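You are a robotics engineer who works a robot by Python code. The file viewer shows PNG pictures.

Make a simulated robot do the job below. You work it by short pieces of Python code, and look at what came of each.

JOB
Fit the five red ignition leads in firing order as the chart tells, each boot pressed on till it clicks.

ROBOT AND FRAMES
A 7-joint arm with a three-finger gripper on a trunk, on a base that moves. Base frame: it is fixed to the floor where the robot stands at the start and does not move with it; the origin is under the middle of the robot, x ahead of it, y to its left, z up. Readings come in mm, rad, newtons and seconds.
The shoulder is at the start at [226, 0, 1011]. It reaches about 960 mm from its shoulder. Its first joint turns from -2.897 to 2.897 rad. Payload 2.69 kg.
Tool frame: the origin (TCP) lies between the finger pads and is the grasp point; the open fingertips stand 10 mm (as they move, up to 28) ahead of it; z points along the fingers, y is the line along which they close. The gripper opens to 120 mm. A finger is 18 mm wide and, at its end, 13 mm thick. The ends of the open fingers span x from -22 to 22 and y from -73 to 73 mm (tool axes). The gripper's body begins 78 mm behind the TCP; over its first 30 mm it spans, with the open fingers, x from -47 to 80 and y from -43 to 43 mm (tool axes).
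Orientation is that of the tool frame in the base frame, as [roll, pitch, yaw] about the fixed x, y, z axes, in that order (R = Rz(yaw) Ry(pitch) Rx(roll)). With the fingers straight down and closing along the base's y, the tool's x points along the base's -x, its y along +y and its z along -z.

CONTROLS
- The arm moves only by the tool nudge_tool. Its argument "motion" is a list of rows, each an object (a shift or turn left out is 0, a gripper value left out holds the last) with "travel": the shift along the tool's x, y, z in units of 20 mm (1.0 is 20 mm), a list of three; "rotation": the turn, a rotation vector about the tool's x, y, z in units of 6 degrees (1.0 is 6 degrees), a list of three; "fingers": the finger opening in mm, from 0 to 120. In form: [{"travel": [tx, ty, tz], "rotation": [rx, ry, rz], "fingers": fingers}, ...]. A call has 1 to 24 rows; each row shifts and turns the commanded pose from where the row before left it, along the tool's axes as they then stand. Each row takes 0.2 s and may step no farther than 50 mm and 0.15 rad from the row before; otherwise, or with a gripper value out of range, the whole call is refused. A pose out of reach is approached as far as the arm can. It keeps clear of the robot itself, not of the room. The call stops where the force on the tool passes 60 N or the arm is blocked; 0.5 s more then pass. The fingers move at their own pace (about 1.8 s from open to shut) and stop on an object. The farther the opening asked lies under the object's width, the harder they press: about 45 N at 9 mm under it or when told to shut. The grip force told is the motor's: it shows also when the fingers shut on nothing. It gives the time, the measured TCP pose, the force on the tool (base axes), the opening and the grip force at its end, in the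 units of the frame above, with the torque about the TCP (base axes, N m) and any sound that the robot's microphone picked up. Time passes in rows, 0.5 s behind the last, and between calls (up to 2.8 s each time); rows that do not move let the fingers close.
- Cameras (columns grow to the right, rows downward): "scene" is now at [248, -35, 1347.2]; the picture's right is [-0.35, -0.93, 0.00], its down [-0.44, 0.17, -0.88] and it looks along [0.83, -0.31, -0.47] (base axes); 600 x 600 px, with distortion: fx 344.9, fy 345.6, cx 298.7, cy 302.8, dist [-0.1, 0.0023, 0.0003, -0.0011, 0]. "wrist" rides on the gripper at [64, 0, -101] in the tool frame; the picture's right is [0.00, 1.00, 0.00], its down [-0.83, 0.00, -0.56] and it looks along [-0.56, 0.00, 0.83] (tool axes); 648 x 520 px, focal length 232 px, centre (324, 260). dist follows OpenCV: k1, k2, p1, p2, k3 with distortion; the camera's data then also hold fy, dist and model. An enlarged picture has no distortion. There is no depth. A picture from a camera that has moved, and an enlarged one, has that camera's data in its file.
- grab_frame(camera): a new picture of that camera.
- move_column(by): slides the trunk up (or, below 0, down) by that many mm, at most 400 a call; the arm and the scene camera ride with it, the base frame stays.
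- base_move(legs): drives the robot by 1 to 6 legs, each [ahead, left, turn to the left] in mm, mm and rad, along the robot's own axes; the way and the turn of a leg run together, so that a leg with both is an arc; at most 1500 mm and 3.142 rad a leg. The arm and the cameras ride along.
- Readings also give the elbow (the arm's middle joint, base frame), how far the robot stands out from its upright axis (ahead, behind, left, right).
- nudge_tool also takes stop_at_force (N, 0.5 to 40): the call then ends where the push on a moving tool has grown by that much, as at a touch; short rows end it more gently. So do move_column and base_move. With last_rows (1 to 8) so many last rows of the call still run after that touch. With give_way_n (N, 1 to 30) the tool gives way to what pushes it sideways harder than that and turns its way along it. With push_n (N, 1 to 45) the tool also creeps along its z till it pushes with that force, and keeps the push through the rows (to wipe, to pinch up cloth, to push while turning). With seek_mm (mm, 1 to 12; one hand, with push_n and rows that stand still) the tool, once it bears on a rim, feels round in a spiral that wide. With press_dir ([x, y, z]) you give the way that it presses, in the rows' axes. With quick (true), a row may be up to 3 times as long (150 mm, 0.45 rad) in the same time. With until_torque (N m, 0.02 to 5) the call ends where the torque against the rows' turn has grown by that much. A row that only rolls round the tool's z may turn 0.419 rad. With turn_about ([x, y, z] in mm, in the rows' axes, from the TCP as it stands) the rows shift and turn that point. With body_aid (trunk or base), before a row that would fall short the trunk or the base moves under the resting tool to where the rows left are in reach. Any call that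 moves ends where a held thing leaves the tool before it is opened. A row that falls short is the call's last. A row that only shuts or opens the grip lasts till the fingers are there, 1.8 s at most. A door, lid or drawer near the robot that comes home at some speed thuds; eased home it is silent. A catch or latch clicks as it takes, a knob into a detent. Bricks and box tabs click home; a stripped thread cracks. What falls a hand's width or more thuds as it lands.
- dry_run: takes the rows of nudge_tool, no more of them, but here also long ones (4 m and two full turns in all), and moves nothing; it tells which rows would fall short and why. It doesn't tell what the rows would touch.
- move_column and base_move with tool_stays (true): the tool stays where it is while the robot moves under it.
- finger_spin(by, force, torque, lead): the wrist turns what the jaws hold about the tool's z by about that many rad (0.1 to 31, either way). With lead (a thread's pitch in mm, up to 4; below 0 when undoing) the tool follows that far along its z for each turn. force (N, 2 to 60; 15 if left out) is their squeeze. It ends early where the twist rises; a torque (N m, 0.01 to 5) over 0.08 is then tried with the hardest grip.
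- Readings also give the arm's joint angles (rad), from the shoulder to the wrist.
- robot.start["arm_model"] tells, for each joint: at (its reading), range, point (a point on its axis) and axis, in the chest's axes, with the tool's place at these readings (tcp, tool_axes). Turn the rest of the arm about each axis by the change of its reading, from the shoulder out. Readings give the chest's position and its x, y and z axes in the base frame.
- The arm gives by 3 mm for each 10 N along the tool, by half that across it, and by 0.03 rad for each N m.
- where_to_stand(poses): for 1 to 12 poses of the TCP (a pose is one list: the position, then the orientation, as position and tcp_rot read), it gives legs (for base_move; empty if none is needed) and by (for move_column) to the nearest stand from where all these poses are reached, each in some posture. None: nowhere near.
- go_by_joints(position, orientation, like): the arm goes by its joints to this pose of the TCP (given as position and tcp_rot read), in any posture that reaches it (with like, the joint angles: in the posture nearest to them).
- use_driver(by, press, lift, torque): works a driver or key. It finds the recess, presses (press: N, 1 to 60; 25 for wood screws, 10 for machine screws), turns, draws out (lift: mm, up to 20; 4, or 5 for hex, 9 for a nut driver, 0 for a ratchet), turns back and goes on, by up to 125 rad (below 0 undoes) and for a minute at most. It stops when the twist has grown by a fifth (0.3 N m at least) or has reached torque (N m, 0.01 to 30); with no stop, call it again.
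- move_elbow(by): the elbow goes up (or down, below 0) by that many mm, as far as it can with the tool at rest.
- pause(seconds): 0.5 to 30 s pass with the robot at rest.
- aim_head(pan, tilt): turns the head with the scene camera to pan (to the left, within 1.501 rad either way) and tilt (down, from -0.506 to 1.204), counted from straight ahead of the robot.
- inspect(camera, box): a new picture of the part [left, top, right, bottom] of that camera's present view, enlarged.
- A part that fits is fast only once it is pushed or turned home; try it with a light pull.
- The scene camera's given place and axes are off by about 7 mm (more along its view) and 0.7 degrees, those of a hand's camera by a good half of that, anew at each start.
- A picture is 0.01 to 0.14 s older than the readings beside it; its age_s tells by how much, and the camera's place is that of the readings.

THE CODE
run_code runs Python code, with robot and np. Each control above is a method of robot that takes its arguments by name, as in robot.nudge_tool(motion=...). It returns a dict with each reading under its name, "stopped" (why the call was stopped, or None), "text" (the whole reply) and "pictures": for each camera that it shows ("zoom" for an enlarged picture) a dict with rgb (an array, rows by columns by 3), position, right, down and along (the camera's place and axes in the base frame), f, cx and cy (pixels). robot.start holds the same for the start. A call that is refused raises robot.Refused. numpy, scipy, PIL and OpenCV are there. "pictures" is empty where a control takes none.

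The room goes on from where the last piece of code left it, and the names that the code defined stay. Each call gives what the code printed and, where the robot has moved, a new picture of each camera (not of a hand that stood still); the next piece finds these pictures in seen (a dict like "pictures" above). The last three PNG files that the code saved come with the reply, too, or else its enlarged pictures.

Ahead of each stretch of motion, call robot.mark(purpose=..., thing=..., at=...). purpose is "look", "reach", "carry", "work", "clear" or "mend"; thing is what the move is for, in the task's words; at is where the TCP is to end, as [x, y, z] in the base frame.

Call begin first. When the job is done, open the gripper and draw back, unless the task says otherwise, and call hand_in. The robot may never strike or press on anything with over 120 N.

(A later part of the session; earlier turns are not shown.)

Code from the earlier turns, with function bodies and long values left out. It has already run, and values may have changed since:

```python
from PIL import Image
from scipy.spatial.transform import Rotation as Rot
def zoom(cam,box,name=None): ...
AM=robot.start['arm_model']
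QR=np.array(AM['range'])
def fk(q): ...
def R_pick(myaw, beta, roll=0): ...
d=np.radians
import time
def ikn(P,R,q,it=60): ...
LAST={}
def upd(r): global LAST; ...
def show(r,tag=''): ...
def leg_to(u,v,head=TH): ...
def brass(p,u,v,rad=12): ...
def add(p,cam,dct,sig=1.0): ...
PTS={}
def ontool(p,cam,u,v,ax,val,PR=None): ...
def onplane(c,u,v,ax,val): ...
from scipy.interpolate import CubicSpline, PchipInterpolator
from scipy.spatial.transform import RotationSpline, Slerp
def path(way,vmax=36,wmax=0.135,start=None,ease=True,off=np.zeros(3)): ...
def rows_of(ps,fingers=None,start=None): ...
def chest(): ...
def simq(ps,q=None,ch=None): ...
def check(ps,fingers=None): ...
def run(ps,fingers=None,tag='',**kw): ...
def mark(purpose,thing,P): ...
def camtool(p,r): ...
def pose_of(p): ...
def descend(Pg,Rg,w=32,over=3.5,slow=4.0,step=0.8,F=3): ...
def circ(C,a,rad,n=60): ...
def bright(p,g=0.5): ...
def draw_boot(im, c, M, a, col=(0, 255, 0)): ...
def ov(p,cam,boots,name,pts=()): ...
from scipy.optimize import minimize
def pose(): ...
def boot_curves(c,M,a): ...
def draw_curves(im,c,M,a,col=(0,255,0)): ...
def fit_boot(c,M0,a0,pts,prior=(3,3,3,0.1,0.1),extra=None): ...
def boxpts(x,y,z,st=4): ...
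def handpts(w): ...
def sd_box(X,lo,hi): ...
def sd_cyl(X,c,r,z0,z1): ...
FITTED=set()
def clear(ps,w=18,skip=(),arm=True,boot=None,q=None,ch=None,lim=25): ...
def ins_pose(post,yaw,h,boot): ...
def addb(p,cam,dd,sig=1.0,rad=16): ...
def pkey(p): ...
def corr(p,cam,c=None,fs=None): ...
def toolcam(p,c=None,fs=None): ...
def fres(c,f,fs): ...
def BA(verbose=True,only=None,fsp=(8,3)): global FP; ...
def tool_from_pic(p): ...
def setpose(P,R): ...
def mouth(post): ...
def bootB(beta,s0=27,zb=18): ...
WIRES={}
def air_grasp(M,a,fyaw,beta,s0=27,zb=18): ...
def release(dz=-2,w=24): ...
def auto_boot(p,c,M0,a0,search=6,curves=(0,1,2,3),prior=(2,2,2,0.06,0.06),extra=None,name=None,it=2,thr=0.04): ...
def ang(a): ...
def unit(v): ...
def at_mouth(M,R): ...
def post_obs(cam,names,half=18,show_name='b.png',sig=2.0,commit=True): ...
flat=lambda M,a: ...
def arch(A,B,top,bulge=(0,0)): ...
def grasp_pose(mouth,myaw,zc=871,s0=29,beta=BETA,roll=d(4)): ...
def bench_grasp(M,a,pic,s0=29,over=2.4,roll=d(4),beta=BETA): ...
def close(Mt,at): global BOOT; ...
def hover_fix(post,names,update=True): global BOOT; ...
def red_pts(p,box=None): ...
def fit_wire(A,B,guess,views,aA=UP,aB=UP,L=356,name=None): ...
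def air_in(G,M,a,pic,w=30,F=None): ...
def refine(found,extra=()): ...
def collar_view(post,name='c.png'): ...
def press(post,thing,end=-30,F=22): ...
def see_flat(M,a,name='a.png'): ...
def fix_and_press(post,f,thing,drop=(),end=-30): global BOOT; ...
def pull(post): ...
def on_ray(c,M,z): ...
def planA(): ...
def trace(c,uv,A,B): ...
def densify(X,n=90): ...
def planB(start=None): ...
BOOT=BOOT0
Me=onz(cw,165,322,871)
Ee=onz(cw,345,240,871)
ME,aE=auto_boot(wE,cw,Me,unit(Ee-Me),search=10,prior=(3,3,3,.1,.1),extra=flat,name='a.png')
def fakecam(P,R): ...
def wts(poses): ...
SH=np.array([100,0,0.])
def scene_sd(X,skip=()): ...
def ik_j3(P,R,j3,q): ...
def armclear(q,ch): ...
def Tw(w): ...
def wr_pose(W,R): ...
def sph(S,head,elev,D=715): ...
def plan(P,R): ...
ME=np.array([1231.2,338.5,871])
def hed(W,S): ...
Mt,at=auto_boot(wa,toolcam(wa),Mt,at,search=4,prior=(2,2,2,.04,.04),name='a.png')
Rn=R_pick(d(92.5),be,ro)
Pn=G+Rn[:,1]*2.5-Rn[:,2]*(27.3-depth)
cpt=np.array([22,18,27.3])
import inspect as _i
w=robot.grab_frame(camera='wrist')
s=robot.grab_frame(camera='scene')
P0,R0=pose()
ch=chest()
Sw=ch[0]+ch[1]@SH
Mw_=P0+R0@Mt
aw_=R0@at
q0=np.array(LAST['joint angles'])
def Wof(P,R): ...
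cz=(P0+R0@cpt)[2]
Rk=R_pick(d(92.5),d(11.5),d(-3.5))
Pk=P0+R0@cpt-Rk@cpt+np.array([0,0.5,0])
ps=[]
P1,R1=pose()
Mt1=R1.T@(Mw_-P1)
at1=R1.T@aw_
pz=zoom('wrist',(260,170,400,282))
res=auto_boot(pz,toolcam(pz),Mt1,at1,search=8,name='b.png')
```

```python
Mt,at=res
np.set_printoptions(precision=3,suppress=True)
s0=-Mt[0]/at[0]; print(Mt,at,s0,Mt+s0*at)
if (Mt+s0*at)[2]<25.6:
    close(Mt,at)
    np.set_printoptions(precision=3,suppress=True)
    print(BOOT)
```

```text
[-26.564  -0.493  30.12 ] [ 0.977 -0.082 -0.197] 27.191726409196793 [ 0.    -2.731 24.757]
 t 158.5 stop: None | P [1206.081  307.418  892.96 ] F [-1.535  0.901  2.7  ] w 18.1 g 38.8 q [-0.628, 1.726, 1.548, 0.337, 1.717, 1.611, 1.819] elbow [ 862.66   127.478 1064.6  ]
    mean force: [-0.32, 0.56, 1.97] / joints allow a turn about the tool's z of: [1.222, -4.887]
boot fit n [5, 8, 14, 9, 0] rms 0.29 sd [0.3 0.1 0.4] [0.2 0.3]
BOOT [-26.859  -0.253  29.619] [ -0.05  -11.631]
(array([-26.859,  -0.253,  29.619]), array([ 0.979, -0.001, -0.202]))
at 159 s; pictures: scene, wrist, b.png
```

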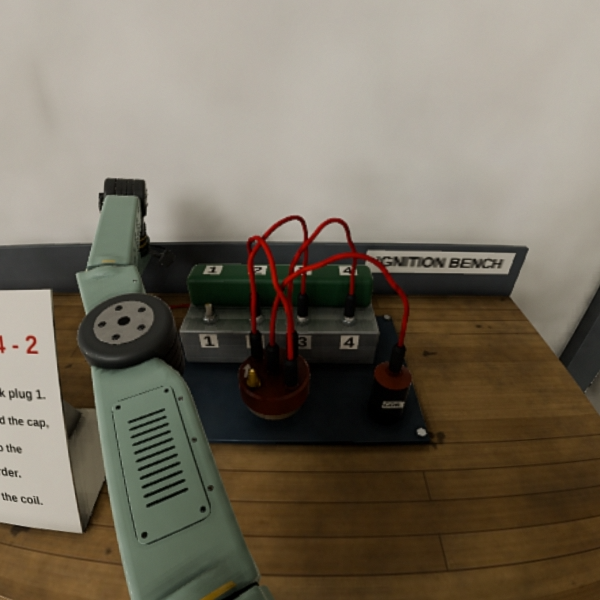

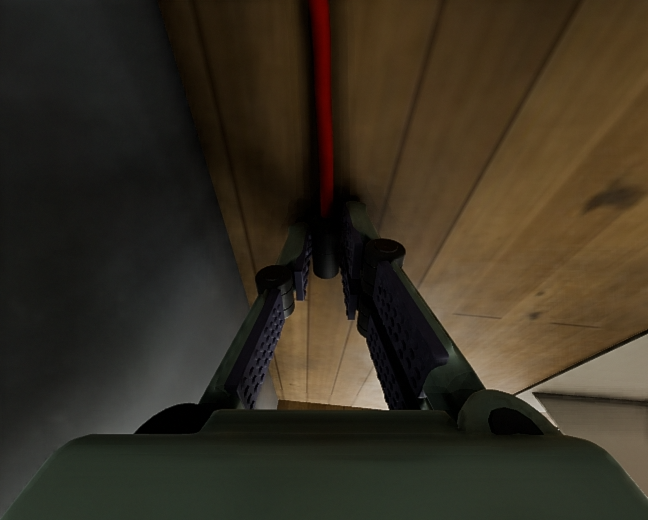

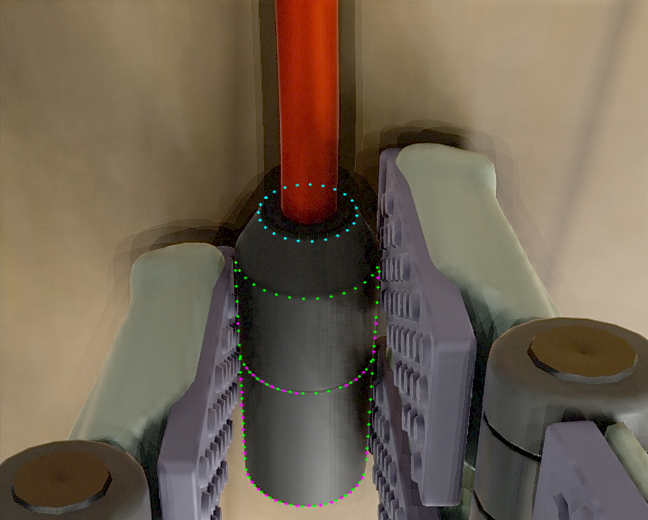

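```python
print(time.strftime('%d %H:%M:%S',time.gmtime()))
for k_,w_ in WIRES.items():
    w_=np.array(w_); print(k_,w_.shape,'len %.0f'%np.linalg.norm(np.diff(w_,axis=0),axis=1).sum(),w_[0],w_[-1],w_[:,2].max())
print({k:v.round(1) for k,v in PTS.items()}); print(FITTED)
print('Me',Me,'Ee',Ee,'ME',ME,'aE',aE)
print([ (j['range']) for j in AM['joints']] if 'joints' in AM else AM)
print(QR)
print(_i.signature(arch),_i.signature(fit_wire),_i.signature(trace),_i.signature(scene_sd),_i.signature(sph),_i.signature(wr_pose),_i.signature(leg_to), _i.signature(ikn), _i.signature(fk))
print(scene_sd(np.array([[900.,100,1000]])))
print(LAST['robot x, y, heading'],LAST['trunk travel left (down, up)'],LAST['stands out'])
```

```text
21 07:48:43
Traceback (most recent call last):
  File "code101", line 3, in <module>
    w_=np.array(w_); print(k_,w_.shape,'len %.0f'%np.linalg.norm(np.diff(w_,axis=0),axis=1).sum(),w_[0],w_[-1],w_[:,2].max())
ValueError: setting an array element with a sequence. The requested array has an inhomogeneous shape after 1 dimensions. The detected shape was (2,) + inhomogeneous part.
at 159 s; pictures: none, as the robot has not moved
```

```python
for k_,w_ in WIRES.items():
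    w_=np.array(w_[0]); print(k_,w_.shape,'len %.0f'%np.linalg.norm(np.diff(w_,axis=0),axis=1).sum(),w_[0],w_[-1],w_[:,2].max(), WIRES[k_][1])
print({k:v.round(1) for k,v in PTS.items()}); print(FITTED)
print('Me',Me,'Ee',Ee,'ME',ME,'aE',aE)
print(QR)
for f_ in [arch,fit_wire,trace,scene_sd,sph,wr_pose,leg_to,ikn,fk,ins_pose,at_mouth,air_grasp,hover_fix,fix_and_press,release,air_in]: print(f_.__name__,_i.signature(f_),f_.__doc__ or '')
print(scene_sd(np.array([[900.,100,1000]])))
print(LAST['robot x, y, heading'],LAST['trunk travel left (down, up)'],LAST['stands out'])
```

```text
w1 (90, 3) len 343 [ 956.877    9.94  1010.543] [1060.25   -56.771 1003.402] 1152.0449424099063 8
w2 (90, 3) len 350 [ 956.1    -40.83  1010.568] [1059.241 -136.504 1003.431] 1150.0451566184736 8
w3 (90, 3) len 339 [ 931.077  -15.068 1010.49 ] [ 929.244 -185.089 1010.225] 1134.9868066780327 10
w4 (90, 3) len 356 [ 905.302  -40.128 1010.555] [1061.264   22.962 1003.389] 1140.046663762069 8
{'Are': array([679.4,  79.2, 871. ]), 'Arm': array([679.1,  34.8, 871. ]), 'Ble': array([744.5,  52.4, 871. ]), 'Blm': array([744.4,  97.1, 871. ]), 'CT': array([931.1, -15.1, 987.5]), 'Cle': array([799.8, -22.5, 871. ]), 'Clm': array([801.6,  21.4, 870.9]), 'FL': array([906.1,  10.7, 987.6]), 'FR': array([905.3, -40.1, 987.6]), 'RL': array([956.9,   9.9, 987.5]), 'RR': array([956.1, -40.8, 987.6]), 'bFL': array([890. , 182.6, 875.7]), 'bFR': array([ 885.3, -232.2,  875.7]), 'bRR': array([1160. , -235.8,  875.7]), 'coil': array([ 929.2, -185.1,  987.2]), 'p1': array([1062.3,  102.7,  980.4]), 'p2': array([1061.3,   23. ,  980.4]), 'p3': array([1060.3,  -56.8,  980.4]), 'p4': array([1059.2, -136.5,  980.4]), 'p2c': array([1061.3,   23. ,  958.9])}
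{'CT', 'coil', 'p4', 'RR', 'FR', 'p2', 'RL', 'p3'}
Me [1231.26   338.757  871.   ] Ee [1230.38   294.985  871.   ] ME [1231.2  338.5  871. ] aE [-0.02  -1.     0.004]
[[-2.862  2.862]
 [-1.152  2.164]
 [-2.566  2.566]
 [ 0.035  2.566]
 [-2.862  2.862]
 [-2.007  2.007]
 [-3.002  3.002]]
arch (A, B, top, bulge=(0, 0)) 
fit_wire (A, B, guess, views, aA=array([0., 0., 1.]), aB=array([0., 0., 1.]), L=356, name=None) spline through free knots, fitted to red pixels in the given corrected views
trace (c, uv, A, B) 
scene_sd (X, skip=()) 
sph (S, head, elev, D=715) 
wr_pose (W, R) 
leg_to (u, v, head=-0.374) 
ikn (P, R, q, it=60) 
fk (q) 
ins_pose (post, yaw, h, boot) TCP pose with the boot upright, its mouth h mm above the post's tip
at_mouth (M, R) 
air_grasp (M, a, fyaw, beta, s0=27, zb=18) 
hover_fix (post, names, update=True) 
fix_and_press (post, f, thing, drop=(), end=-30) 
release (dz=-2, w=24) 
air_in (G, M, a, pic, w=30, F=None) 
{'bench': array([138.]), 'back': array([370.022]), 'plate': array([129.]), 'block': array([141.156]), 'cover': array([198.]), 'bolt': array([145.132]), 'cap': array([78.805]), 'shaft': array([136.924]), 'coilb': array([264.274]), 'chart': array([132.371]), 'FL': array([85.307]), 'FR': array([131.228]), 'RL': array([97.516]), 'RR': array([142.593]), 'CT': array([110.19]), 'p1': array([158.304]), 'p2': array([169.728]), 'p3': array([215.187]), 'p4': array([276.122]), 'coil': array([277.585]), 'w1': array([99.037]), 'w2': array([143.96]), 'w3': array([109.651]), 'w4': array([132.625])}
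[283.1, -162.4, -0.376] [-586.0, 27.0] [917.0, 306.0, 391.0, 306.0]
at 159 s; pictures: none, as the robot has not moved
```

```python
def elast(th0,k,m,N=24,L=356.,th=None):
    """2D lead; th0 = wire's exit angle from straight down (0 hang, pi upright). returns pts (r,z) from held boot's wire end, last = tail's mouth"""
    l=L/N
    def pts(th):
        X=np.vstack([[0,0],np.cumsum(np.c_[np.sin(th),-np.cos(th)]*l,0)])
        return np.vstack([X,X[-1]+44*np.array([np.sin(th[-1]),-np.cos(th[-1])])])
    def En(th):
        X=pts(th); dth=np.diff(np.r_[th0,th]); dth[0]*=np.sqrt(2)
        return 0.5*(dth**2).sum()*N + k*((X[:-2,1]+X[1:-1,1]).sum()/2/N + m*(X[-1,1]+X[-2,1])/2)/L
    th=th0*np.linspace(1,0.1,N) if th is None else th
    o=minimize(En,th,method='BFGS'); return pts(o.x)
for m_ in (0.3,0.7,1.5):
    for k_ in (4,6,9,13,18,25):
        X=elast(np.pi,k_,m_); print(m_,k_,'tail mouth r %.0f, below held mouth %.0f, apex over held mouth %.0f, lean %.0f'%(X[-1,0],-(X[-1,1]+44),X[:,1].max()+44,np.degrees(np.arctan2(X[-1,0]-X[-2,0],X[-2,1]-X[-1,1]))))
```

```text
0.3 4 tail mouth r 152, below held mouth -407, apex over held mouth 407, lean 148
0.3 6 tail mouth r 336, below held mouth -116, apex over held mouth 156, lean 74
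0.3 9 tail mouth r 300, below held mouth 46, apex over held mouth 115, lean 41
0.3 13 tail mouth r 245, below held mouth 131, apex over held mouth 98, lean 23
0.3 18 tail mouth r 199, below held mouth 179, apex over held mouth 88, lean 13
0.3 25 tail mouth r 160, below held mouth 213, apex over held mouth 81, lean 7
0.7 4 tail mouth r 330, below held mouth -76, apex over held mouth 148, lean 64
0.7 6 tail mouth r 288, below held mouth 58, apex over held mouth 115, lean 36
0.7 9 tail mouth r 231, below held mouth 138, apex over held mouth 99, lean 19
0.7 13 tail mouth r 186, below held mouth 185, apex over held mouth 88, lean 9
0.7 18 tail mouth r 152, below held mouth 215, apex over held mouth 81, lean 5
0.7 25 tail mouth r 125, below held mouth 239, apex over held mouth 74, lean 2
1.5 4 tail mouth r 265, below held mouth 86, apex over held mouth 111, lean 28
1.5 6 tail mouth r 214, below held mouth 151, apex over held mouth 97, lean 14
1.5 9 tail mouth r 170, below held mouth 195, apex over held mouth 86, lean 6
1.5 13 tail mouth r 138, below held mouth 224, apex over held mouth 79, lean 3
1.5 18 tail mouth r 115, below held mouth 245, apex over held mouth 73, lean 1
1.5 25 tail mouth r 96, below held mouth 263, apex over held mouth 69, lean 0
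at 159 s; pictures: none, as the robot has not moved
```

```python
np.set_printoptions(precision=1,suppress=True,linewidth=160)
ELT=np.arange(0,181,10); ELX=[]; th_=None
for t_ in ELT:
    X=elast(d(t_),9,0.7); ELX.append(X)
ELX=np.array(ELX); ELI=CubicSpline(ELT,ELX)
print([(int(t_),int(X[-1,0]),int(X[-1,1])) for t_,X in zip(ELT,ELX)])
def edir(th,b): return np.array([np.sin(d(th))*np.cos(d(b)),np.sin(d(th))*np.sin(d(b)),-np.cos(d(th))])
def R_e(e,zp):
    a_=BOOT[1].copy(); a_[1]=0; a_=unit(a_); nt=np.array([-a_[2],0,a_[0]])
    n_=unit(zp-(zp@e)*e); return np.c_[e,np.cross(n_,e),n_]@np.c_[a_,[0,1,0],nt].T
ET=BOOT[0]+44*BOOT[1]
def lead(P,R,b=None):
    E=P+R@ET; e=R@BOOT[1]; th=np.degrees(np.arccos(-e[2])); b=np.degrees(np.arctan2(e[1],e[0])) if b is None else b
    X=ELI(th); return E+np.c_[X[:,0]*np.cos(d(b)),X[:,0]*np.sin(d(b)),X[:,1]],th,b
def zdir(h,dn): return np.array([np.cos(d(dn))*np.cos(d(h)),np.cos(d(dn))*np.sin(d(h)),-np.sin(d(dn))])
P0,R0=pose(); ch=chest(); Sw=ch[0]+ch[1]@SH; q0=np.array(LAST['joint angles'])
W0_=Wof(P0,R0); print(np.degrees(hed(W0_,Sw)[:2]),np.linalg.norm(W0_-Sw))
def Wsph(h,e,D): return Sw+D*np.array([np.cos(d(e))*np.cos(d(h)),np.cos(d(e))*np.sin(d(h)),np.sin(d(e))])
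def sim(ps,q,ch,every=1,b=None,showlead=True):
    for i_,(P_,R_) in enumerate(ps):
        o=simq([(P_,R_)],q,ch)
        if i_==0 and 0: print(o)
        yield i_,P_,R_,o
o=simq([(P0,R0)],q0,ch); print(o)
```

```text
[(0, 0, -399), (10, 18, -399), (20, 37, -396), (30, 55, -393), (40, 73, -387), (50, 90, -380), (60, 107, -372), (70, 123, -363), (80, 139, -352), (90, 153, -339), (100, 167, -326), (110, 179, -311), (120, 191, -295), (130, 201, -278), (140, 210, -261), (150, 217, -242), (160, 223, -223), (170, 228, -202), (180, 231, -181)]
[26.1  9. ] 720.8011049150327
[(True, array([-0.6,  1.7,  1.5,  0.4,  1.7,  1.6,  1.8]), array([ 858.9,  131.8, 1067. ]), array([1192.4,  260.2, 1123.2]))]
at 159 s; pictures: none, as the robot has not moved
```

```python
from scipy.optimize import brentq
def key_sph(h,el,D,th,b,uT):
    W=Wsph(h,el,D); e=edir(th,b)
    base_=unit(np.cross([1,0,0],e)); base_=base_ if base_[2]<0 else -base_
    f=lambda x:(W+235.4*R_e(e,base_+np.array([x,0,0]))[:,2])[0]-uT
    x=brentq(f,-1,3); R=R_e(e,base_+np.array([x,0,0])); return W+235.4*R[:,2],R
def report(ps,q,ch,b=None,step=1,arm=True):
    o=simq(ps,q,ch); S_=ch[0]+ch[1]@SH
    for i_,((P_,R_),(ok_,q_,el_,wr_)) in enumerate(zip(ps,o)):
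        if i_%step and i_!=len(ps)-1: continue
        X,th,bb=lead(P_,R_,None if b is None else b[i_])
        Xa=X[X[:,2]>866]; sdl=scene_sd(Xa,skip=('bench','plate','bolt'))
        ml=sorted([(int(v.min()-5),k) for k,v in sdl.items() if k not in('bench','plate','bolt')])[:2]
        ac=armclear(q_,ch)[1]
        print(i_,ok_,'P',P_.round(),'D %.0f'%np.linalg.norm(wr_-S_),'q',np.round(q_,2).tolist(),'el',el_.round(),'th %.0f b %.0f'%(th,bb),'tail',X[-1].round(),ml,{k:v for k,v in ac.items() if v<60})
    return o[-1][1]
way=[key_sph(25.6,11.5,719,87,-88,1206),key_sph(24.5,17,718,75,-89,1205),key_sph(23,24,717,60,-92,1203),key_sph(21.5,30,716,46,-95,1202),key_sph(20.5,33.5,716,38,-98,1200)]
def path_sph(way,D0=None,**kw):
    ps=path(way,**kw); out=[]
    for P_,R_ in ps:
        W=Wof(P_,R_); Dn=np.linalg.norm(W-Sw); Dc=np.clip(Dn,715.5,720); W=Sw+(W-Sw)*Dc/Dn
        out.append((W+235.4*R_[:,2],R_))
    return out
ps=path_sph(way,vmax=34,wmax=0.12)
qa=report(ps,q0,ch)
print(ps[-1][1])
```

```text
0 True P [1206.  309.  911.] D 719 q [-0.66, 1.75, 1.55, 0.41, 1.72, 1.62, 1.79] el [ 855.  135. 1076.] th 89 b -88 tail [1215.  147.  546.] [(54, 'back'), (107, 'block')] {'chart': 23}
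1 True P [1206.  315.  943.] D 718 q [-0.67, 1.8, 1.57, 0.44, 1.75, 1.62, 1.79] el [ 850.  137. 1091.] th 85 b -88 tail [1213.  160.  572.] [(54, 'back'), (87, 'block')] {'chart': 18}
2 True P [1206.  326.  974.] D 718 q [-0.67, 1.84, 1.59, 0.45, 1.78, 1.62, 1.8] el [ 848.  134. 1105.] th 80 b -89 tail [1212.  179.  598.] [(54, 'back'), (87, 'block')] {'chart': 20}
3 True P [1205.  336. 1006.] D 718 q [-0.66, 1.88, 1.61, 0.44, 1.81, 1.61, 1.82] el [ 846.  130. 1118.] th 76 b -89 tail [1211.  198.  623.] [(54, 'back'), (91, 'block')] {'chart': 26}
4 True P [1205.  343. 1038.] D 717 q [-0.67, 1.92, 1.63, 0.46, 1.84, 1.6, 1.84] el [ 842.  128. 1131.] th 72 b -90 tail [1209.  213.  651.] [(56, 'back'), (94, 'block')] {'chart': 34}
5 True P [1204.  349. 1070.] D 717 q [-0.67, 1.96, 1.65, 0.46, 1.87, 1.58, 1.86] el [ 838.  125. 1144.] th 68 b -91 tail [1207.  227.  679.] [(57, 'back'), (99, 'block')] {'chart': 43}
6 True P [1203.  354. 1103.] D 717 q [-0.66, 2.0, 1.66, 0.46, 1.9, 1.56, 1.89] el [ 835.  121. 1156.] th 63 b -91 tail [1205.  241.  707.] [(58, 'back'), (105, 'block')] {'chart': 52}
7 True P [1203.  356. 1136.] D 717 q [-0.66, 2.03, 1.68, 0.47, 1.92, 1.54, 1.91] el [ 831.  117. 1168.] th 59 b -92 tail [1204.  252.  736.] [(60, 'back'), (111, 'block')] {}
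8 True P [1203.  357. 1168.] D 716 q [-0.67, 2.07, 1.69, 0.49, 1.95, 1.52, 1.93] el [ 825.  115. 1180.] th 55 b -93 tail [1203.  261.  766.] [(61, 'back'), (116, 'block')] {}
9 True P [1202.  358. 1201.] D 715 q [-0.66, 2.11, 1.7, 0.49, 1.97, 1.49, 1.96] el [ 821.  111. 1191.] th 51 b -94 tail [1202.  271.  796.] [(61, 'back'), (122, 'block')] {}
10 True P [1202.  358. 1234.] D 716 q [-0.66, 2.14, 1.71, 0.49, 2.0, 1.45, 1.99] el [ 817.  106. 1201.] th 47 b -95 tail [1201.  280.  826.] [(62, 'back'), (128, 'block')] {}
11 False P [1201.  357. 1267.] D 716 q [-0.65, 2.16, 1.7, 0.48, 2.04, 1.42, 2.03] el [ 814.  101. 1208.] th 43 b -96 tail [1200.  287.  857.] [(63, 'back'), (134, 'block')] {}
12 False P [1200.  353. 1293.] D 716 q [-0.65, 2.16, 1.63, 0.48, 2.13, 1.41, 2.07] el [ 813.  101. 1210.] th 40 b -97 tail [1199.  290.  882.] [(65, 'back'), (134, 'block')] {}
13 False P [1200.  351. 1306.] D 716 q [-0.65, 2.16, 1.57, 0.48, 2.19, 1.41, 2.09] el [ 812.  100. 1212.] th 38 b -98 tail [1198.  291.  894.] [(66, 'back'), (135, 'block')] {}
[[-0.  -0.9  0.4]
 [-0.5  0.3  0.8]
 [-0.9 -0.2 -0.4]]
at 159 s; pictures: none, as the robot has not moved
```

```python
way=[key_sph(25.2,11.6,719,88,-88,1205),key_sph(23.4,17,719,76,-88,1205),key_sph(22.0,24,718,61,-89,1204),key_sph(20.8,29.5,717,50,-90,1204),key_sph(20.0,32.3,717,43,-90,1204)]
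def path_sph(way,lo=717,hi=720,**kw):
    ps=path(way,**kw); out=[]
    for P_,R_ in ps:
        W=Wof(P_,R_); Dn=np.linalg.norm(W-Sw); Dc=np.clip(Dn,lo,hi); W=Sw+(W-Sw)*Dc/Dn
        out.append((W+235.4*R_[:,2],R_))
    return out
ps=path_sph(way,vmax=32,wmax=0.12)
qa=report(ps,q0,ch)
print(clear(ps,18,skip=('bench',),arm=False))
print(robot.dry_run(motion=rows_of(ps))['text'][:600])
```

```text
0 True P [1205.  304.  910.] D 719 q [-0.66, 1.75, 1.55, 0.42, 1.72, 1.63, 1.78] el [ 855.  136. 1075.] th 89 b -88 tail [1214.  141.  545.] [(55, 'back'), (102, 'block')] {'chart': 23}
1 True P [1205.  304.  940.] D 718 q [-0.67, 1.79, 1.56, 0.45, 1.74, 1.65, 1.77] el [ 852.  135. 1090.] th 86 b -88 tail [1213.  146.  571.] [(54, 'back'), (77, 'block')] {'chart': 21}
2 True P [1205.  311.  970.] D 717 q [-0.66, 1.83, 1.58, 0.46, 1.77, 1.65, 1.77] el [ 850.  131. 1104.] th 82 b -88 tail [1213.  161.  595.] [(54, 'back'), (74, 'block')] {'chart': 25}
3 True P [1205.  320. 1000.] D 719 q [-0.64, 1.87, 1.61, 0.43, 1.81, 1.64, 1.8] el [ 851.  123. 1116.] th 77 b -88 tail [1213.  179.  620.] [(53, 'back'), (77, 'block')] {'chart': 34}
4 True P [1205.  327. 1030.] D 718 q [-0.64, 1.91, 1.63, 0.43, 1.84, 1.63, 1.81] el [ 848.  120. 1129.] th 73 b -88 tail [1212.  193.  645.] [(53, 'back'), (83, 'block')] {'chart': 42}
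5 True P [1205.  334. 1060.] D 718 q [-0.64, 1.95, 1.65, 0.44, 1.86, 1.62, 1.82] el [ 844.  118. 1141.] th 70 b -89 tail [1212.  208.  671.] [(54, 'back'), (88, 'block')] {'chart': 48}
6 True P [1204.  340. 1090.] D 718 q [-0.63, 1.98, 1.66, 0.44, 1.89, 1.6, 1.84] el [ 841.  114. 1152.] th 66 b -89 tail [1211.  222.  697.] [(54, 'back'), (94, 'block')] {'chart': 54}
7 True P [1204.  344. 1121.] D 718 q [-0.63, 2.02, 1.68, 0.44, 1.92, 1.58, 1.86] el [ 838.  110. 1163.] th 62 b -89 tail [1211.  234.  724.] [(54, 'back'), (100, 'block')] {}
8 True P [1204.  346. 1152.] D 717 q [-0.64, 2.05, 1.69, 0.46, 1.94, 1.56, 1.87] el [ 832.  109. 1174.] th 58 b -89 tail [1211.  243.  752.] [(54, 'back'), (104, 'block')] {}
9 True P [1204.  346. 1183.] D 717 q [-0.63, 2.09, 1.7, 0.47, 1.96, 1.53, 1.89] el [ 828.  105. 1185.] th 55 b -90 tail [1211.  251.  780.] [(53, 'back'), (108, 'block')] {}
10 True P [1204.  347. 1214.] D 717 q [-0.63, 2.12, 1.71, 0.46, 1.98, 1.5, 1.91] el [ 824.  101. 1195.] th 51 b -90 tail [1211.  259.  809.] [(53, 'back'), (113, 'block')] {}
11 True P [1204.  347. 1244.] D 717 q [-0.63, 2.15, 1.71, 0.46, 2.0, 1.46, 1.93] el [ 819.   97. 1204.] th 48 b -90 tail [1212.  266.  837.] [(53, 'back'), (119, 'block')] {}
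12 False P [1204.  345. 1269.] D 717 q [-0.63, 2.16, 1.69, 0.46, 2.05, 1.44, 1.95] el [ 818.   95. 1208.] th 45 b -90 tail [1212.  272.  860.] [(52, 'back'), (124, 'block')] {}
13 False P [1204.  345. 1281.] D 717 q [-0.63, 2.16, 1.66, 0.46, 2.1, 1.43, 1.97] el [ 817.   94. 1209.] th 43 b -90 tail [1213.  274.  872.] [(52, 'back'), (124, 'block')] {}
clear: [(15.6, 'fing', 'bench', 0), (24.9, 'body', 'back', 0)]
None
every row is in reach
at 159 s; pictures: scene, wrist
```

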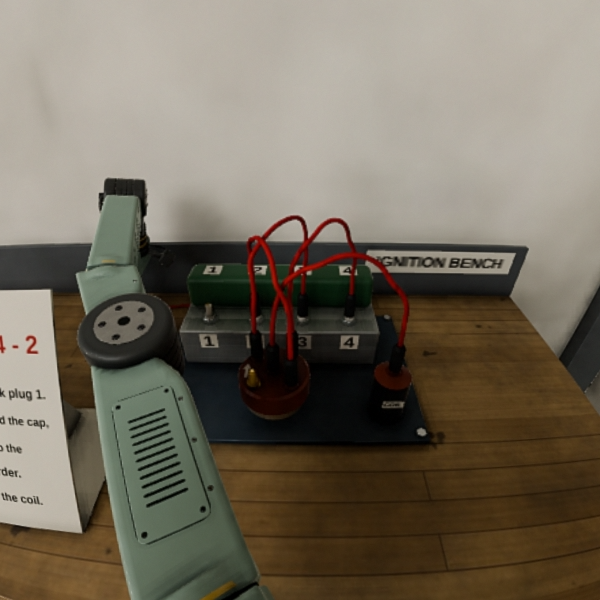

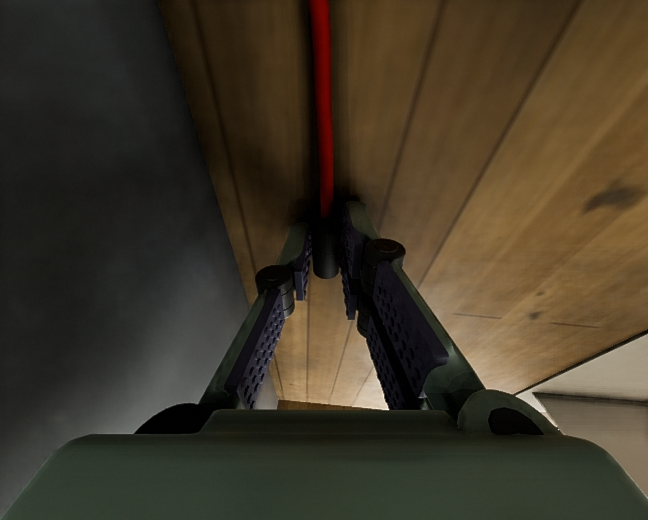

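```python
mark('carry','fifth lead, out from behind the engine',ps[-1][0])
r=run(ps)
P1,R1=pose(); print(P1,'D',np.linalg.norm(Wof(P1,R1)-Sw), armclear(np.array(LAST['joint angles']),chest()))
X,th,bb=lead(P1,R1); print(X[-1],th,bb)
```

```text
t 161.9 stop: None | P [1205.2  344.1 1278.6] F [ 0.1 -0.2  0. ] w 18.1 g 38.5 q [-0.621, 2.175, 1.682, 0.463, 2.082, 1.419, 1.963] elbow [ 817.    91.1 1206.8]
    joints allow a turn about the tool's z of: [0.873, -5.061]
   err [ 1.2 -0.5 -2.6] [ 0.4 -0.  -0.1]
[1205.2  344.1 1278.6] D 715.1146956148167 (array([ 816.,   92., 1210.]), {})
[1213.8  274.5  869. ] 42.58686110113209 -90.01185999171211
at 162 s; pictures: scene, wrist
```

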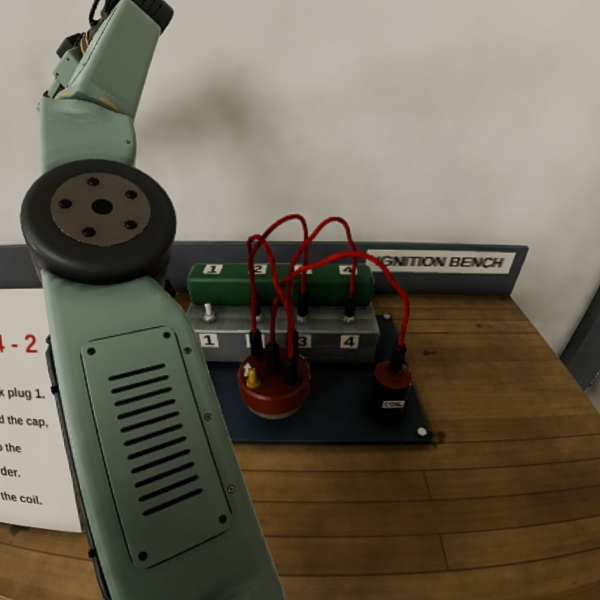

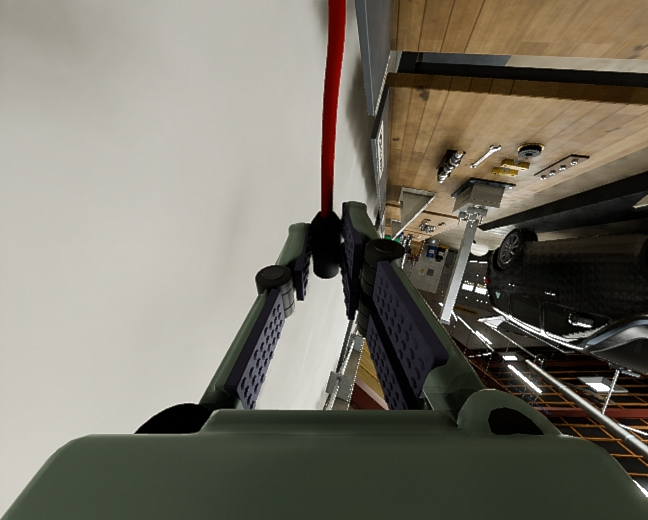

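```python
pz=zoom('scene',(130,230,250,350),'z.png')
qn=np.array(LAST['joint angles']); P1,R1=pose(); ch=chest()
def keyE(E,th,b,zp):
    R=R_e(edir(th,b),zp); return np.array(E,float)-R@ET,R
def sweep(dB):
    dB=np.array([dB[0],dB[1],0.]); ch2=(ch[0]+dB,ch[1]); st=(P1+dB,R1)
    E0=st[0]+R1@ET
    way=[keyE(E0+[-25,-10,0],75,-72,zdir(45,45)),keyE((895,270,1270),110,-42,zdir(30,50)),keyE((830,180,1270),134,0,zdir(18,45)),keyE((810,60,1260),138,35,zdir(12,35)),
         keyE((825,-35,1240),138,80,zdir(12,25)),keyE((850,-30,1200),145,122,zdir(14,15)),keyE((872,0,1120),165,138,zdir(15,12)),keyE((900,11,1058),180,138,zdir(15,12))]
    ps=path(way,vmax=34,wmax=0.12,start=st)
    return ps,ch2
ps,ch2=sweep((-215,-30))
qb=report(ps,qn,ch2,step=2)
clear(ps,18,boot=BOOT,q=qn,ch=ch2,lim=40)
```

```text
0 False P [ 988.  314. 1278.] D 718 q [-0.62, 2.16, 1.64, 0.44, 2.09, 1.43, 1.94] el [ 602.   62. 1208.] th 46 b -87 tail [1002.  238.  870.] [(63, 'chart'), (81, 'block')] {}
2 False P [ 978.  314. 1276.] D 720 q [-0.63, 2.16, 1.51, 0.38, 2.06, 1.47, 1.84] el [ 599.   64. 1212.] th 57 b -79 tail [1010.  216.  878.] [(58, 'block'), (72, 'chart')] {}
4 False P [ 965.  314. 1276.] D 717 q [-0.73, 2.16, 1.36, 0.45, 2.02, 1.51, 1.69] el [ 581.   87. 1216.] th 69 b -74 tail [1014.  196.  890.] [(38, 'block'), (82, 'chart')] {}
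6 False P [ 947.  312. 1276.] D 714 q [-0.81, 2.16, 1.26, 0.52, 1.97, 1.57, 1.49] el [ 565.  105. 1219.] th 80 b -67 tail [1019.  181.  905.] [(22, 'block'), (80, 'cover')] {}
8 False P [ 922.  302. 1279.] D 706 q [-0.89, 2.16, 1.18, 0.63, 1.94, 1.66, 1.23] el [ 547.  123. 1221.] th 91 b -59 tail [1023.  168.  923.] [(9, 'block'), (64, 'p1')] {}
10 True P [ 895.  287. 1282.] D 694 q [-0.99, 2.16, 1.09, 0.77, 1.88, 1.75, 0.96] el [ 524.  143. 1222.] th 101 b -50 tail [1025.  156.  942.] [(0, 'block'), (50, 'p1')] {}
12 True P [ 870.  268. 1283.] D 679 q [-1.08, 2.14, 1.0, 0.9, 1.83, 1.81, 0.67] el [ 504.  161. 1218.] th 111 b -41 tail [1030.  150.  960.] [(10, 'block'), (42, 'p1')] {}
14 True P [ 846.  246. 1283.] D 663 q [-1.14, 2.11, 0.91, 1.02, 1.77, 1.88, 0.38] el [ 488.  176. 1212.] th 120 b -30 tail [1036.  152.  976.] [(25, 'block'), (44, 'p1')] {}
16 True P [ 824.  215. 1281.] D 641 q [-1.19, 2.07, 0.82, 1.16, 1.71, 1.93, 0.06] el [ 475.  190. 1203.] th 128 b -16 tail [1039.  161.  989.] [(39, 'block'), (53, 'p1')] {}
18 True P [ 806.  176. 1278.] D 616 q [-1.22, 2.03, 0.74, 1.3, 1.66, 1.97, -0.28] el [ 468.  200. 1193.] th 134 b -1 tail [1035.  179.  998.] [(52, 'block'), (65, 'cover')] {}
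20 True P [ 793.  116. 1274.] D 581 q [-1.21, 1.98, 0.66, 1.47, 1.59, 1.97, -0.65] el [ 472.  207. 1179.] th 138 b 17 tail [1016.  183. 1001.] [(58, 'block'), (83, 'cover')] {}
22 True P [ 786.   52. 1266.] D 545 q [-1.17, 1.95, 0.61, 1.63, 1.55, 1.93, -1.02] el [ 483.  208. 1168.] th 138 b 35 tail [981. 180. 995.] [(69, 'block'), (70, 'chart')] {}
24 True P [ 790.   -6. 1257.] D 493 q [-1.15, 1.93, 0.62, 1.84, 1.62, 1.83, -1.37] el [ 492.  207. 1161.] th 140 b 55 tail [935. 176. 993.] [(62, 'chart'), (103, 'block')] {}
26 True P [ 800.  -47. 1244.] D 448 q [-1.12, 1.92, 0.67, 2.0, 1.77, 1.74, -1.69] el [ 500.  205. 1157.] th 139 b 75 tail [876. 169. 980.] [(58, 'chart'), (136, 'w4')] {}
28 True P [ 813.  -48. 1225.] D 400 q [-1.16, 1.91, 0.77, 2.17, 2.0, 1.68, -1.86] el [ 495.  211. 1151.] th 143 b 94 tail [819. 178. 973.] [(35, 'chart'), (129, 'w3')] {}
30 True P [ 829.  -47. 1198.] D 357 q [-1.17, 1.92, 0.95, 2.31, 2.31, 1.67, -2.03] el [ 494.  210. 1153.] th 145 b 116 tail [754. 162. 955.] [(63, 'chart'), (106, 'w3')] {}
32 True P [ 841.  -34. 1157.] D 330 q [-1.23, 1.92, 1.11, 2.39, 2.49, 1.59, -1.98] el [ 478.  221. 1146.] th 154 b 125 tail [732. 159. 934.] [(70, 'chart'), (73, 'w4')] {}
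34 True P [ 853.   -9. 1103.] D 312 q [-1.33, 1.9, 1.29, 2.44, 2.65, 1.43, -1.86] el [ 450.  238. 1135.] th 166 b 138 tail [705. 153. 906.] [(41, 'w4'), (55, 'w3')] {}
36 True P [ 872.    3. 1057.] D 325 q [-1.35, 1.93, 1.4, 2.4, 2.63, 1.3, -1.72] el [ 444.  238. 1139.] th 177 b 136 tail [729. 170. 882.] [(32, 'w3'), (33, 'w4')] {}
37 True P [ 877.    5. 1046.] D 330 q [-1.35, 1.93, 1.42, 2.39, 2.62, 1.28, -1.68] el [ 446.  236. 1141.] th 180 b 105 tail [840. 234. 876.] [(5, 'chart'), (27, 'w3')] {}
clear: [(11.1, 'fing', 'w3', 37), (14.7, 'fing', 'w4', 36), (21.5, 'fing', 'CT', 37), (21.7, 'boot', 'w3', 37), (22.4, 'fing', 'FR', 36), (25.5, 'boot', 'w4', 34), (26.5, 'boot', 'FL', 37), (27.1, 'boot', 'CT', 37), (32.7, 'fing', 'FL', 37)]
  ik ok False min margin [1.51, 0.0, 0.93, 0.12, 0.21, 0.03, 0.95] end [-1.35, 1.93, 1.42, 2.39, 2.62, 1.28, -1.68] elbow [ 446.  236. 1141.]
at 165 s; pictures: z.png
```

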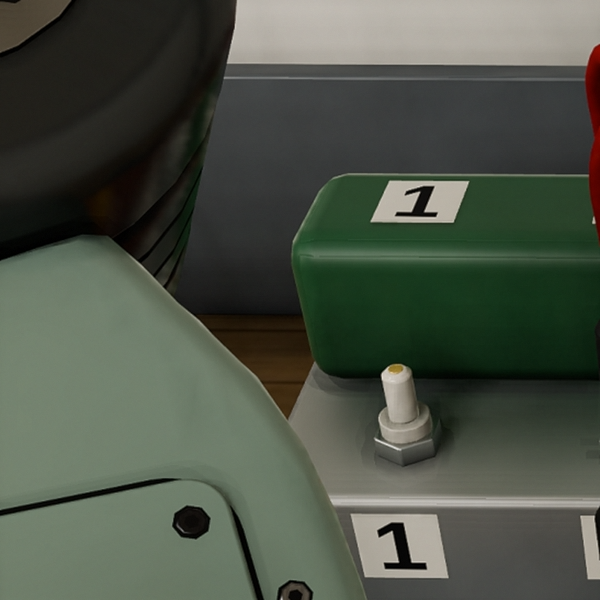

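```python
def keyT(T,th,b,zp):
    X=ELI(th)[-1]; E=np.array(T,float)-np.array([X[0]*np.cos(d(b)),X[0]*np.sin(d(b)),X[1]]); return keyE(E,th,b,zp)
def sweep(dB,hf=15):
    dB=np.array([dB[0],dB[1],0.]); ch2=(ch[0]+dB,ch[1]); st=(P1+dB,R1)
    way=[keyT((972,196,900),76,-70,zdir(45,45)),keyT((985,175,960),110,-40,zdir(30,45)),keyT((990,165,990),134,0,zdir(18,42)),keyT((955,150,990),140,35,zdir(12,35)),
         keyT((868,140,975),140,80,zdir(10,25)),keyT((765,145,950),145,120,zdir(hf-3,15)),keyT((712,150,908),165,138,zdir(hf,12)),keyE((895,11,1062),180,138,zdir(hf,12))]
    ps=path(way,vmax=34,wmax=0.12,start=st)
    return ps,ch2
ps,ch2=sweep((-255,-40))
qb=report(ps,qn,ch2,step=2)
clear(ps,18,boot=BOOT,q=qn,ch=ch2,lim=40)
for hf in (-10,0,10,20,30):
    pp=[ins_pose('FL',d(hf),h_,BOOT) for h_ in (30,15,0,-22)]
    print(hf); clear(pp,18,skip=('FL',),boot=BOOT,q=qb,ch=ch2,lim=30)
```

```text
0 False P [ 947.  308. 1278.] D 719 q [-0.62, 2.16, 1.64, 0.43, 2.09, 1.42, 1.95] el [ 563.   52. 1208.] th 46 b -87 tail [961. 232. 870.] [(23, 'chart'), (97, 'block')] {}
2 False P [ 935.  317. 1277.] D 723 q [-0.59, 2.16, 1.54, 0.28, 2.05, 1.43, 1.89] el [ 565.   44. 1211.] th 57 b -78 tail [968. 220. 879.] [(32, 'chart'), (84, 'block')] {}
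4 False P [ 919.  322. 1277.] D 721 q [-0.71, 2.16, 1.38, 0.38, 2.02, 1.49, 1.72] el [ 544.   72. 1215.] th 69 b -72 tail [972. 205. 892.] [(43, 'chart'), (71, 'block')] {}
6 False P [ 900.  322. 1277.] D 714 q [-0.83, 2.16, 1.27, 0.52, 1.96, 1.55, 1.48] el [ 519.  101. 1219.] th 81 b -66 tail [976. 192. 907.] [(51, 'chart'), (60, 'block')] {}
8 True P [ 874.  315. 1280.] D 703 q [-0.95, 2.16, 1.2, 0.67, 1.92, 1.62, 1.2] el [ 494.  125. 1220.] th 91 b -57 tail [980. 184. 925.] [(50, 'chart'), (52, 'block')] {}
10 True P [ 845.  302. 1283.] D 688 q [-1.06, 2.15, 1.11, 0.82, 1.87, 1.69, 0.91] el [ 468.  147. 1220.] th 102 b -48 tail [981. 177. 944.] [(47, 'block'), (50, 'chart')] {}
12 True P [ 820.  286. 1284.] D 673 q [-1.15, 2.14, 1.03, 0.95, 1.83, 1.76, 0.63] el [ 446.  163. 1217.] th 112 b -38 tail [986. 175. 963.] [(46, 'block'), (54, 'chart')] {}
14 True P [ 793.  253. 1281.] D 653 q [-1.22, 2.11, 0.93, 1.08, 1.75, 1.84, 0.33] el [ 428.  177. 1212.] th 121 b -27 tail [988. 168. 976.] [(48, 'block'), (59, 'chart')] {}
16 True P [ 770.  205. 1275.] D 625 q [-1.26, 2.07, 0.83, 1.25, 1.67, 1.91, -0.02] el [ 415.  190. 1202.] th 129 b -14 tail [989. 161. 986.] [(53, 'block'), (66, 'chart')] {}
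18 True P [ 760.  150. 1269.] D 599 q [-1.26, 2.03, 0.76, 1.39, 1.6, 1.94, -0.39] el [ 417.  196. 1192.] th 135 b 2 tail [990. 165. 991.] [(56, 'block'), (71, 'chart')] {}
20 True P [ 759.   83. 1263.] D 565 q [-1.23, 2.0, 0.7, 1.54, 1.55, 1.9, -0.74] el [ 426.  198. 1182.] th 139 b 18 tail [982. 156. 994.] [(63, 'block'), (81, 'chart')] {}
22 True P [ 759.   17. 1256.] D 528 q [-1.19, 1.97, 0.67, 1.7, 1.54, 1.84, -1.1] el [ 439.  196. 1175.] th 140 b 37 tail [952. 151. 990.] [(84, 'chart'), (85, 'block')] {}
24 True P [ 778.  -45. 1247.] D 487 q [-1.13, 1.97, 0.72, 1.86, 1.66, 1.71, -1.44] el [ 455.  188. 1174.] th 143 b 58 tail [914. 145. 989.] [(88, 'chart'), (108, 'cap')] {}
26 True P [ 808.  -80. 1236.] D 458 q [-1.09, 1.97, 0.81, 1.97, 1.86, 1.6, -1.74] el [ 471.  181. 1170.] th 140 b 79 tail [870. 140. 976.] [(86, 'chart'), (111, 'cap')] {}
28 True P [ 837.  -71. 1216.] D 424 q [-1.1, 1.96, 0.96, 2.09, 2.16, 1.53, -1.9] el [ 470.  184. 1165.] th 145 b 100 tail [821. 154. 970.] [(60, 'chart'), (103, 'w3')] {}
30 True P [ 855.  -53. 1186.] D 393 q [-1.13, 1.95, 1.14, 2.19, 2.48, 1.51, -2.04] el [ 468.  191. 1156.] th 147 b 121 tail [763. 148. 948.] [(71, 'chart'), (79, 'w3')] {}
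32 True P [ 858.  -23. 1133.] D 366 q [-1.24, 1.93, 1.28, 2.28, 2.61, 1.39, -1.92] el [ 439.  211. 1146.] th 159 b 129 tail [738. 163. 922.] [(46, 'w4'), (57, 'w3')] {}
34 True P [ 865.   -3. 1080.] D 359 q [-1.3, 1.95, 1.41, 2.3, 2.66, 1.27, -1.79] el [ 420.  219. 1146.] th 172 b 137 tail [719. 162. 895.] [(32, 'w4'), (41, 'w3')] {}
36 True P [ 872.    5. 1050.] D 365 q [-1.31, 1.97, 1.47, 2.28, 2.63, 1.19, -1.69] el [ 418.  217. 1152.] th 180 b 105 tail [835. 234. 880.] [(9, 'chart'), (32, 'w3')] {}
clear: [(12.9, 'fing', 'w4', 33), (16.0, 'fing', 'w3', 36), (18.9, 'boot', 'w4', 33), (23.9, 'fing', 'FR', 35), (25.6, 'boot', 'w3', 36), (27.1, 'fing', 'CT', 36), (31.1, 'boot', 'FL', 36), (31.5, 'boot', 'CT', 36), (37.4, 'fing', 'FL', 36)]
  ik ok False min margin [1.55, 0.0, 0.92, 0.25, 0.18, 0.07, 0.96] end [-1.31, 1.97, 1.47, 2.28, 2.63, 1.19, -1.69] elbow [ 418.  217. 1152.]
-10
clear: [(5.1, 'boot', 'cap', 3), (10.5, 'fing', 'cap', 3), (12.7, 'fing', 'w3', 2), (14.0, 'fing', 'w4', 0), (15.0, 'fing', 'CT', 3), (16.9, 'boot', 'w3', 1), (17.9, 'boot', 'CT', 2), (18.1, 'fing', 'FR', 3)]
  ik ok True min margin [1.34, 0.25, 1.0, 0.36, 0.1, 1.49, 1.55] end [-1.5, 1.77, 1.56, 2.2, 2.76, 0.52, -1.44] elbow [ 358.  257. 1080.]
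0
clear: [(5.1, 'boot', 'cap', 3), (8.7, 'fing', 'w3', 2), (10.5, 'fing', 'cap', 3), (11.1, 'fing', 'CT', 3), (14.6, 'fing', 'w4', 0), (16.9, 'boot', 'w3', 1), (17.9, 'boot', 'CT', 2), (18.6, 'fing', 'FR', 3)]
  ik ok True min margin [1.41, 0.25, 1.0, 0.31, 0.05, 1.19, 1.43] end [-1.43, 1.79, 1.57, 2.26, 2.82, 0.82, -1.57] elbow [ 384.  250. 1089.]
10
clear: [(5.1, 'boot', 'cap', 3), (5.2, 'fing', 'w3', 2), (7.5, 'fing', 'CT', 3), (10.5, 'fing', 'cap', 3), (14.3, 'fing', 'w4', 0), (16.9, 'boot', 'w3', 1), (17.7, 'fing', 'FR', 3), (17.9, 'boot', 'CT', 2)]
  ik ok True min margin [1.52, 0.22, 0.97, 0.29, 0.06, 0.92, 1.31] end [-1.32, 1.86, 1.59, 2.28, 2.81, 1.09, -1.69] elbow [ 420.  233. 1110.]
20
clear: [(2.8, 'fing', 'w3', 3), (4.7, 'fing', 'CT', 3), (5.1, 'boot', 'cap', 3), (10.5, 'fing', 'cap', 3), (12.7, 'fing', 'w4', 0), (15.2, 'fing', 'FR', 3), (16.9, 'boot', 'w3', 1), (17.9, 'boot', 'CT', 2)]
  ik ok True min margin [1.65, 0.17, 0.94, 0.31, 0.12, 0.67, 1.21] end [-1.18, 1.92, 1.63, 2.26, 2.75, 1.34, -1.8] elbow [ 460.  207. 1131.]
30
clear: [(1.9, 'fing', 'w3', 3), (3.2, 'fing', 'CT', 3), (5.1, 'boot', 'cap', 3), (9.9, 'fing', 'w4', 0), (10.5, 'fing', 'cap', 3), (11.4, 'fing', 'FR', 3), (16.9, 'boot', 'w3', 1), (17.9, 'boot', 'CT', 2), (29.3, 'fing', 'RL', 3)]
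  ik ok True min margin [1.79, 0.15, 0.9, 0.37, 0.2, 0.45, 1.13] end [-1.04, 1.96, 1.67, 2.19, 2.66, 1.56, -1.87] elbow [ 499.  177. 1142.]
at 165 s; pictures: none, as the robot has not moved
```

```python
mark('carry','fifth lead, toward the yellow terminal',P1+np.array([-255,-40,0]))
r=robot.base_move(legs=[[-255,-40,0]]); show(r)
print(LAST['robot x, y, heading'], chest()[0], pose()[0])
s=robot.grab_frame(camera='scene'); Image.fromarray(s['pictures']['scene']['rgb']).resize((1200,1200)).save('s.png')
```

```text
t 167.0 stop: None | P [ 953.2  305.6 1279.3] F [-0.   0.1 -0.9] w 18.1 g 38.5 q [-0.621, 2.176, 1.681, 0.461, 2.082, 1.419, 1.963] elbow [ 563.    51.5 1209.7]
[34.8, -108.7, -0.378] [ 201.4  -91.2 1008.3] [ 953.2  305.6 1279.3]
at 167 s; pictures: scene, wrist, s.png
```

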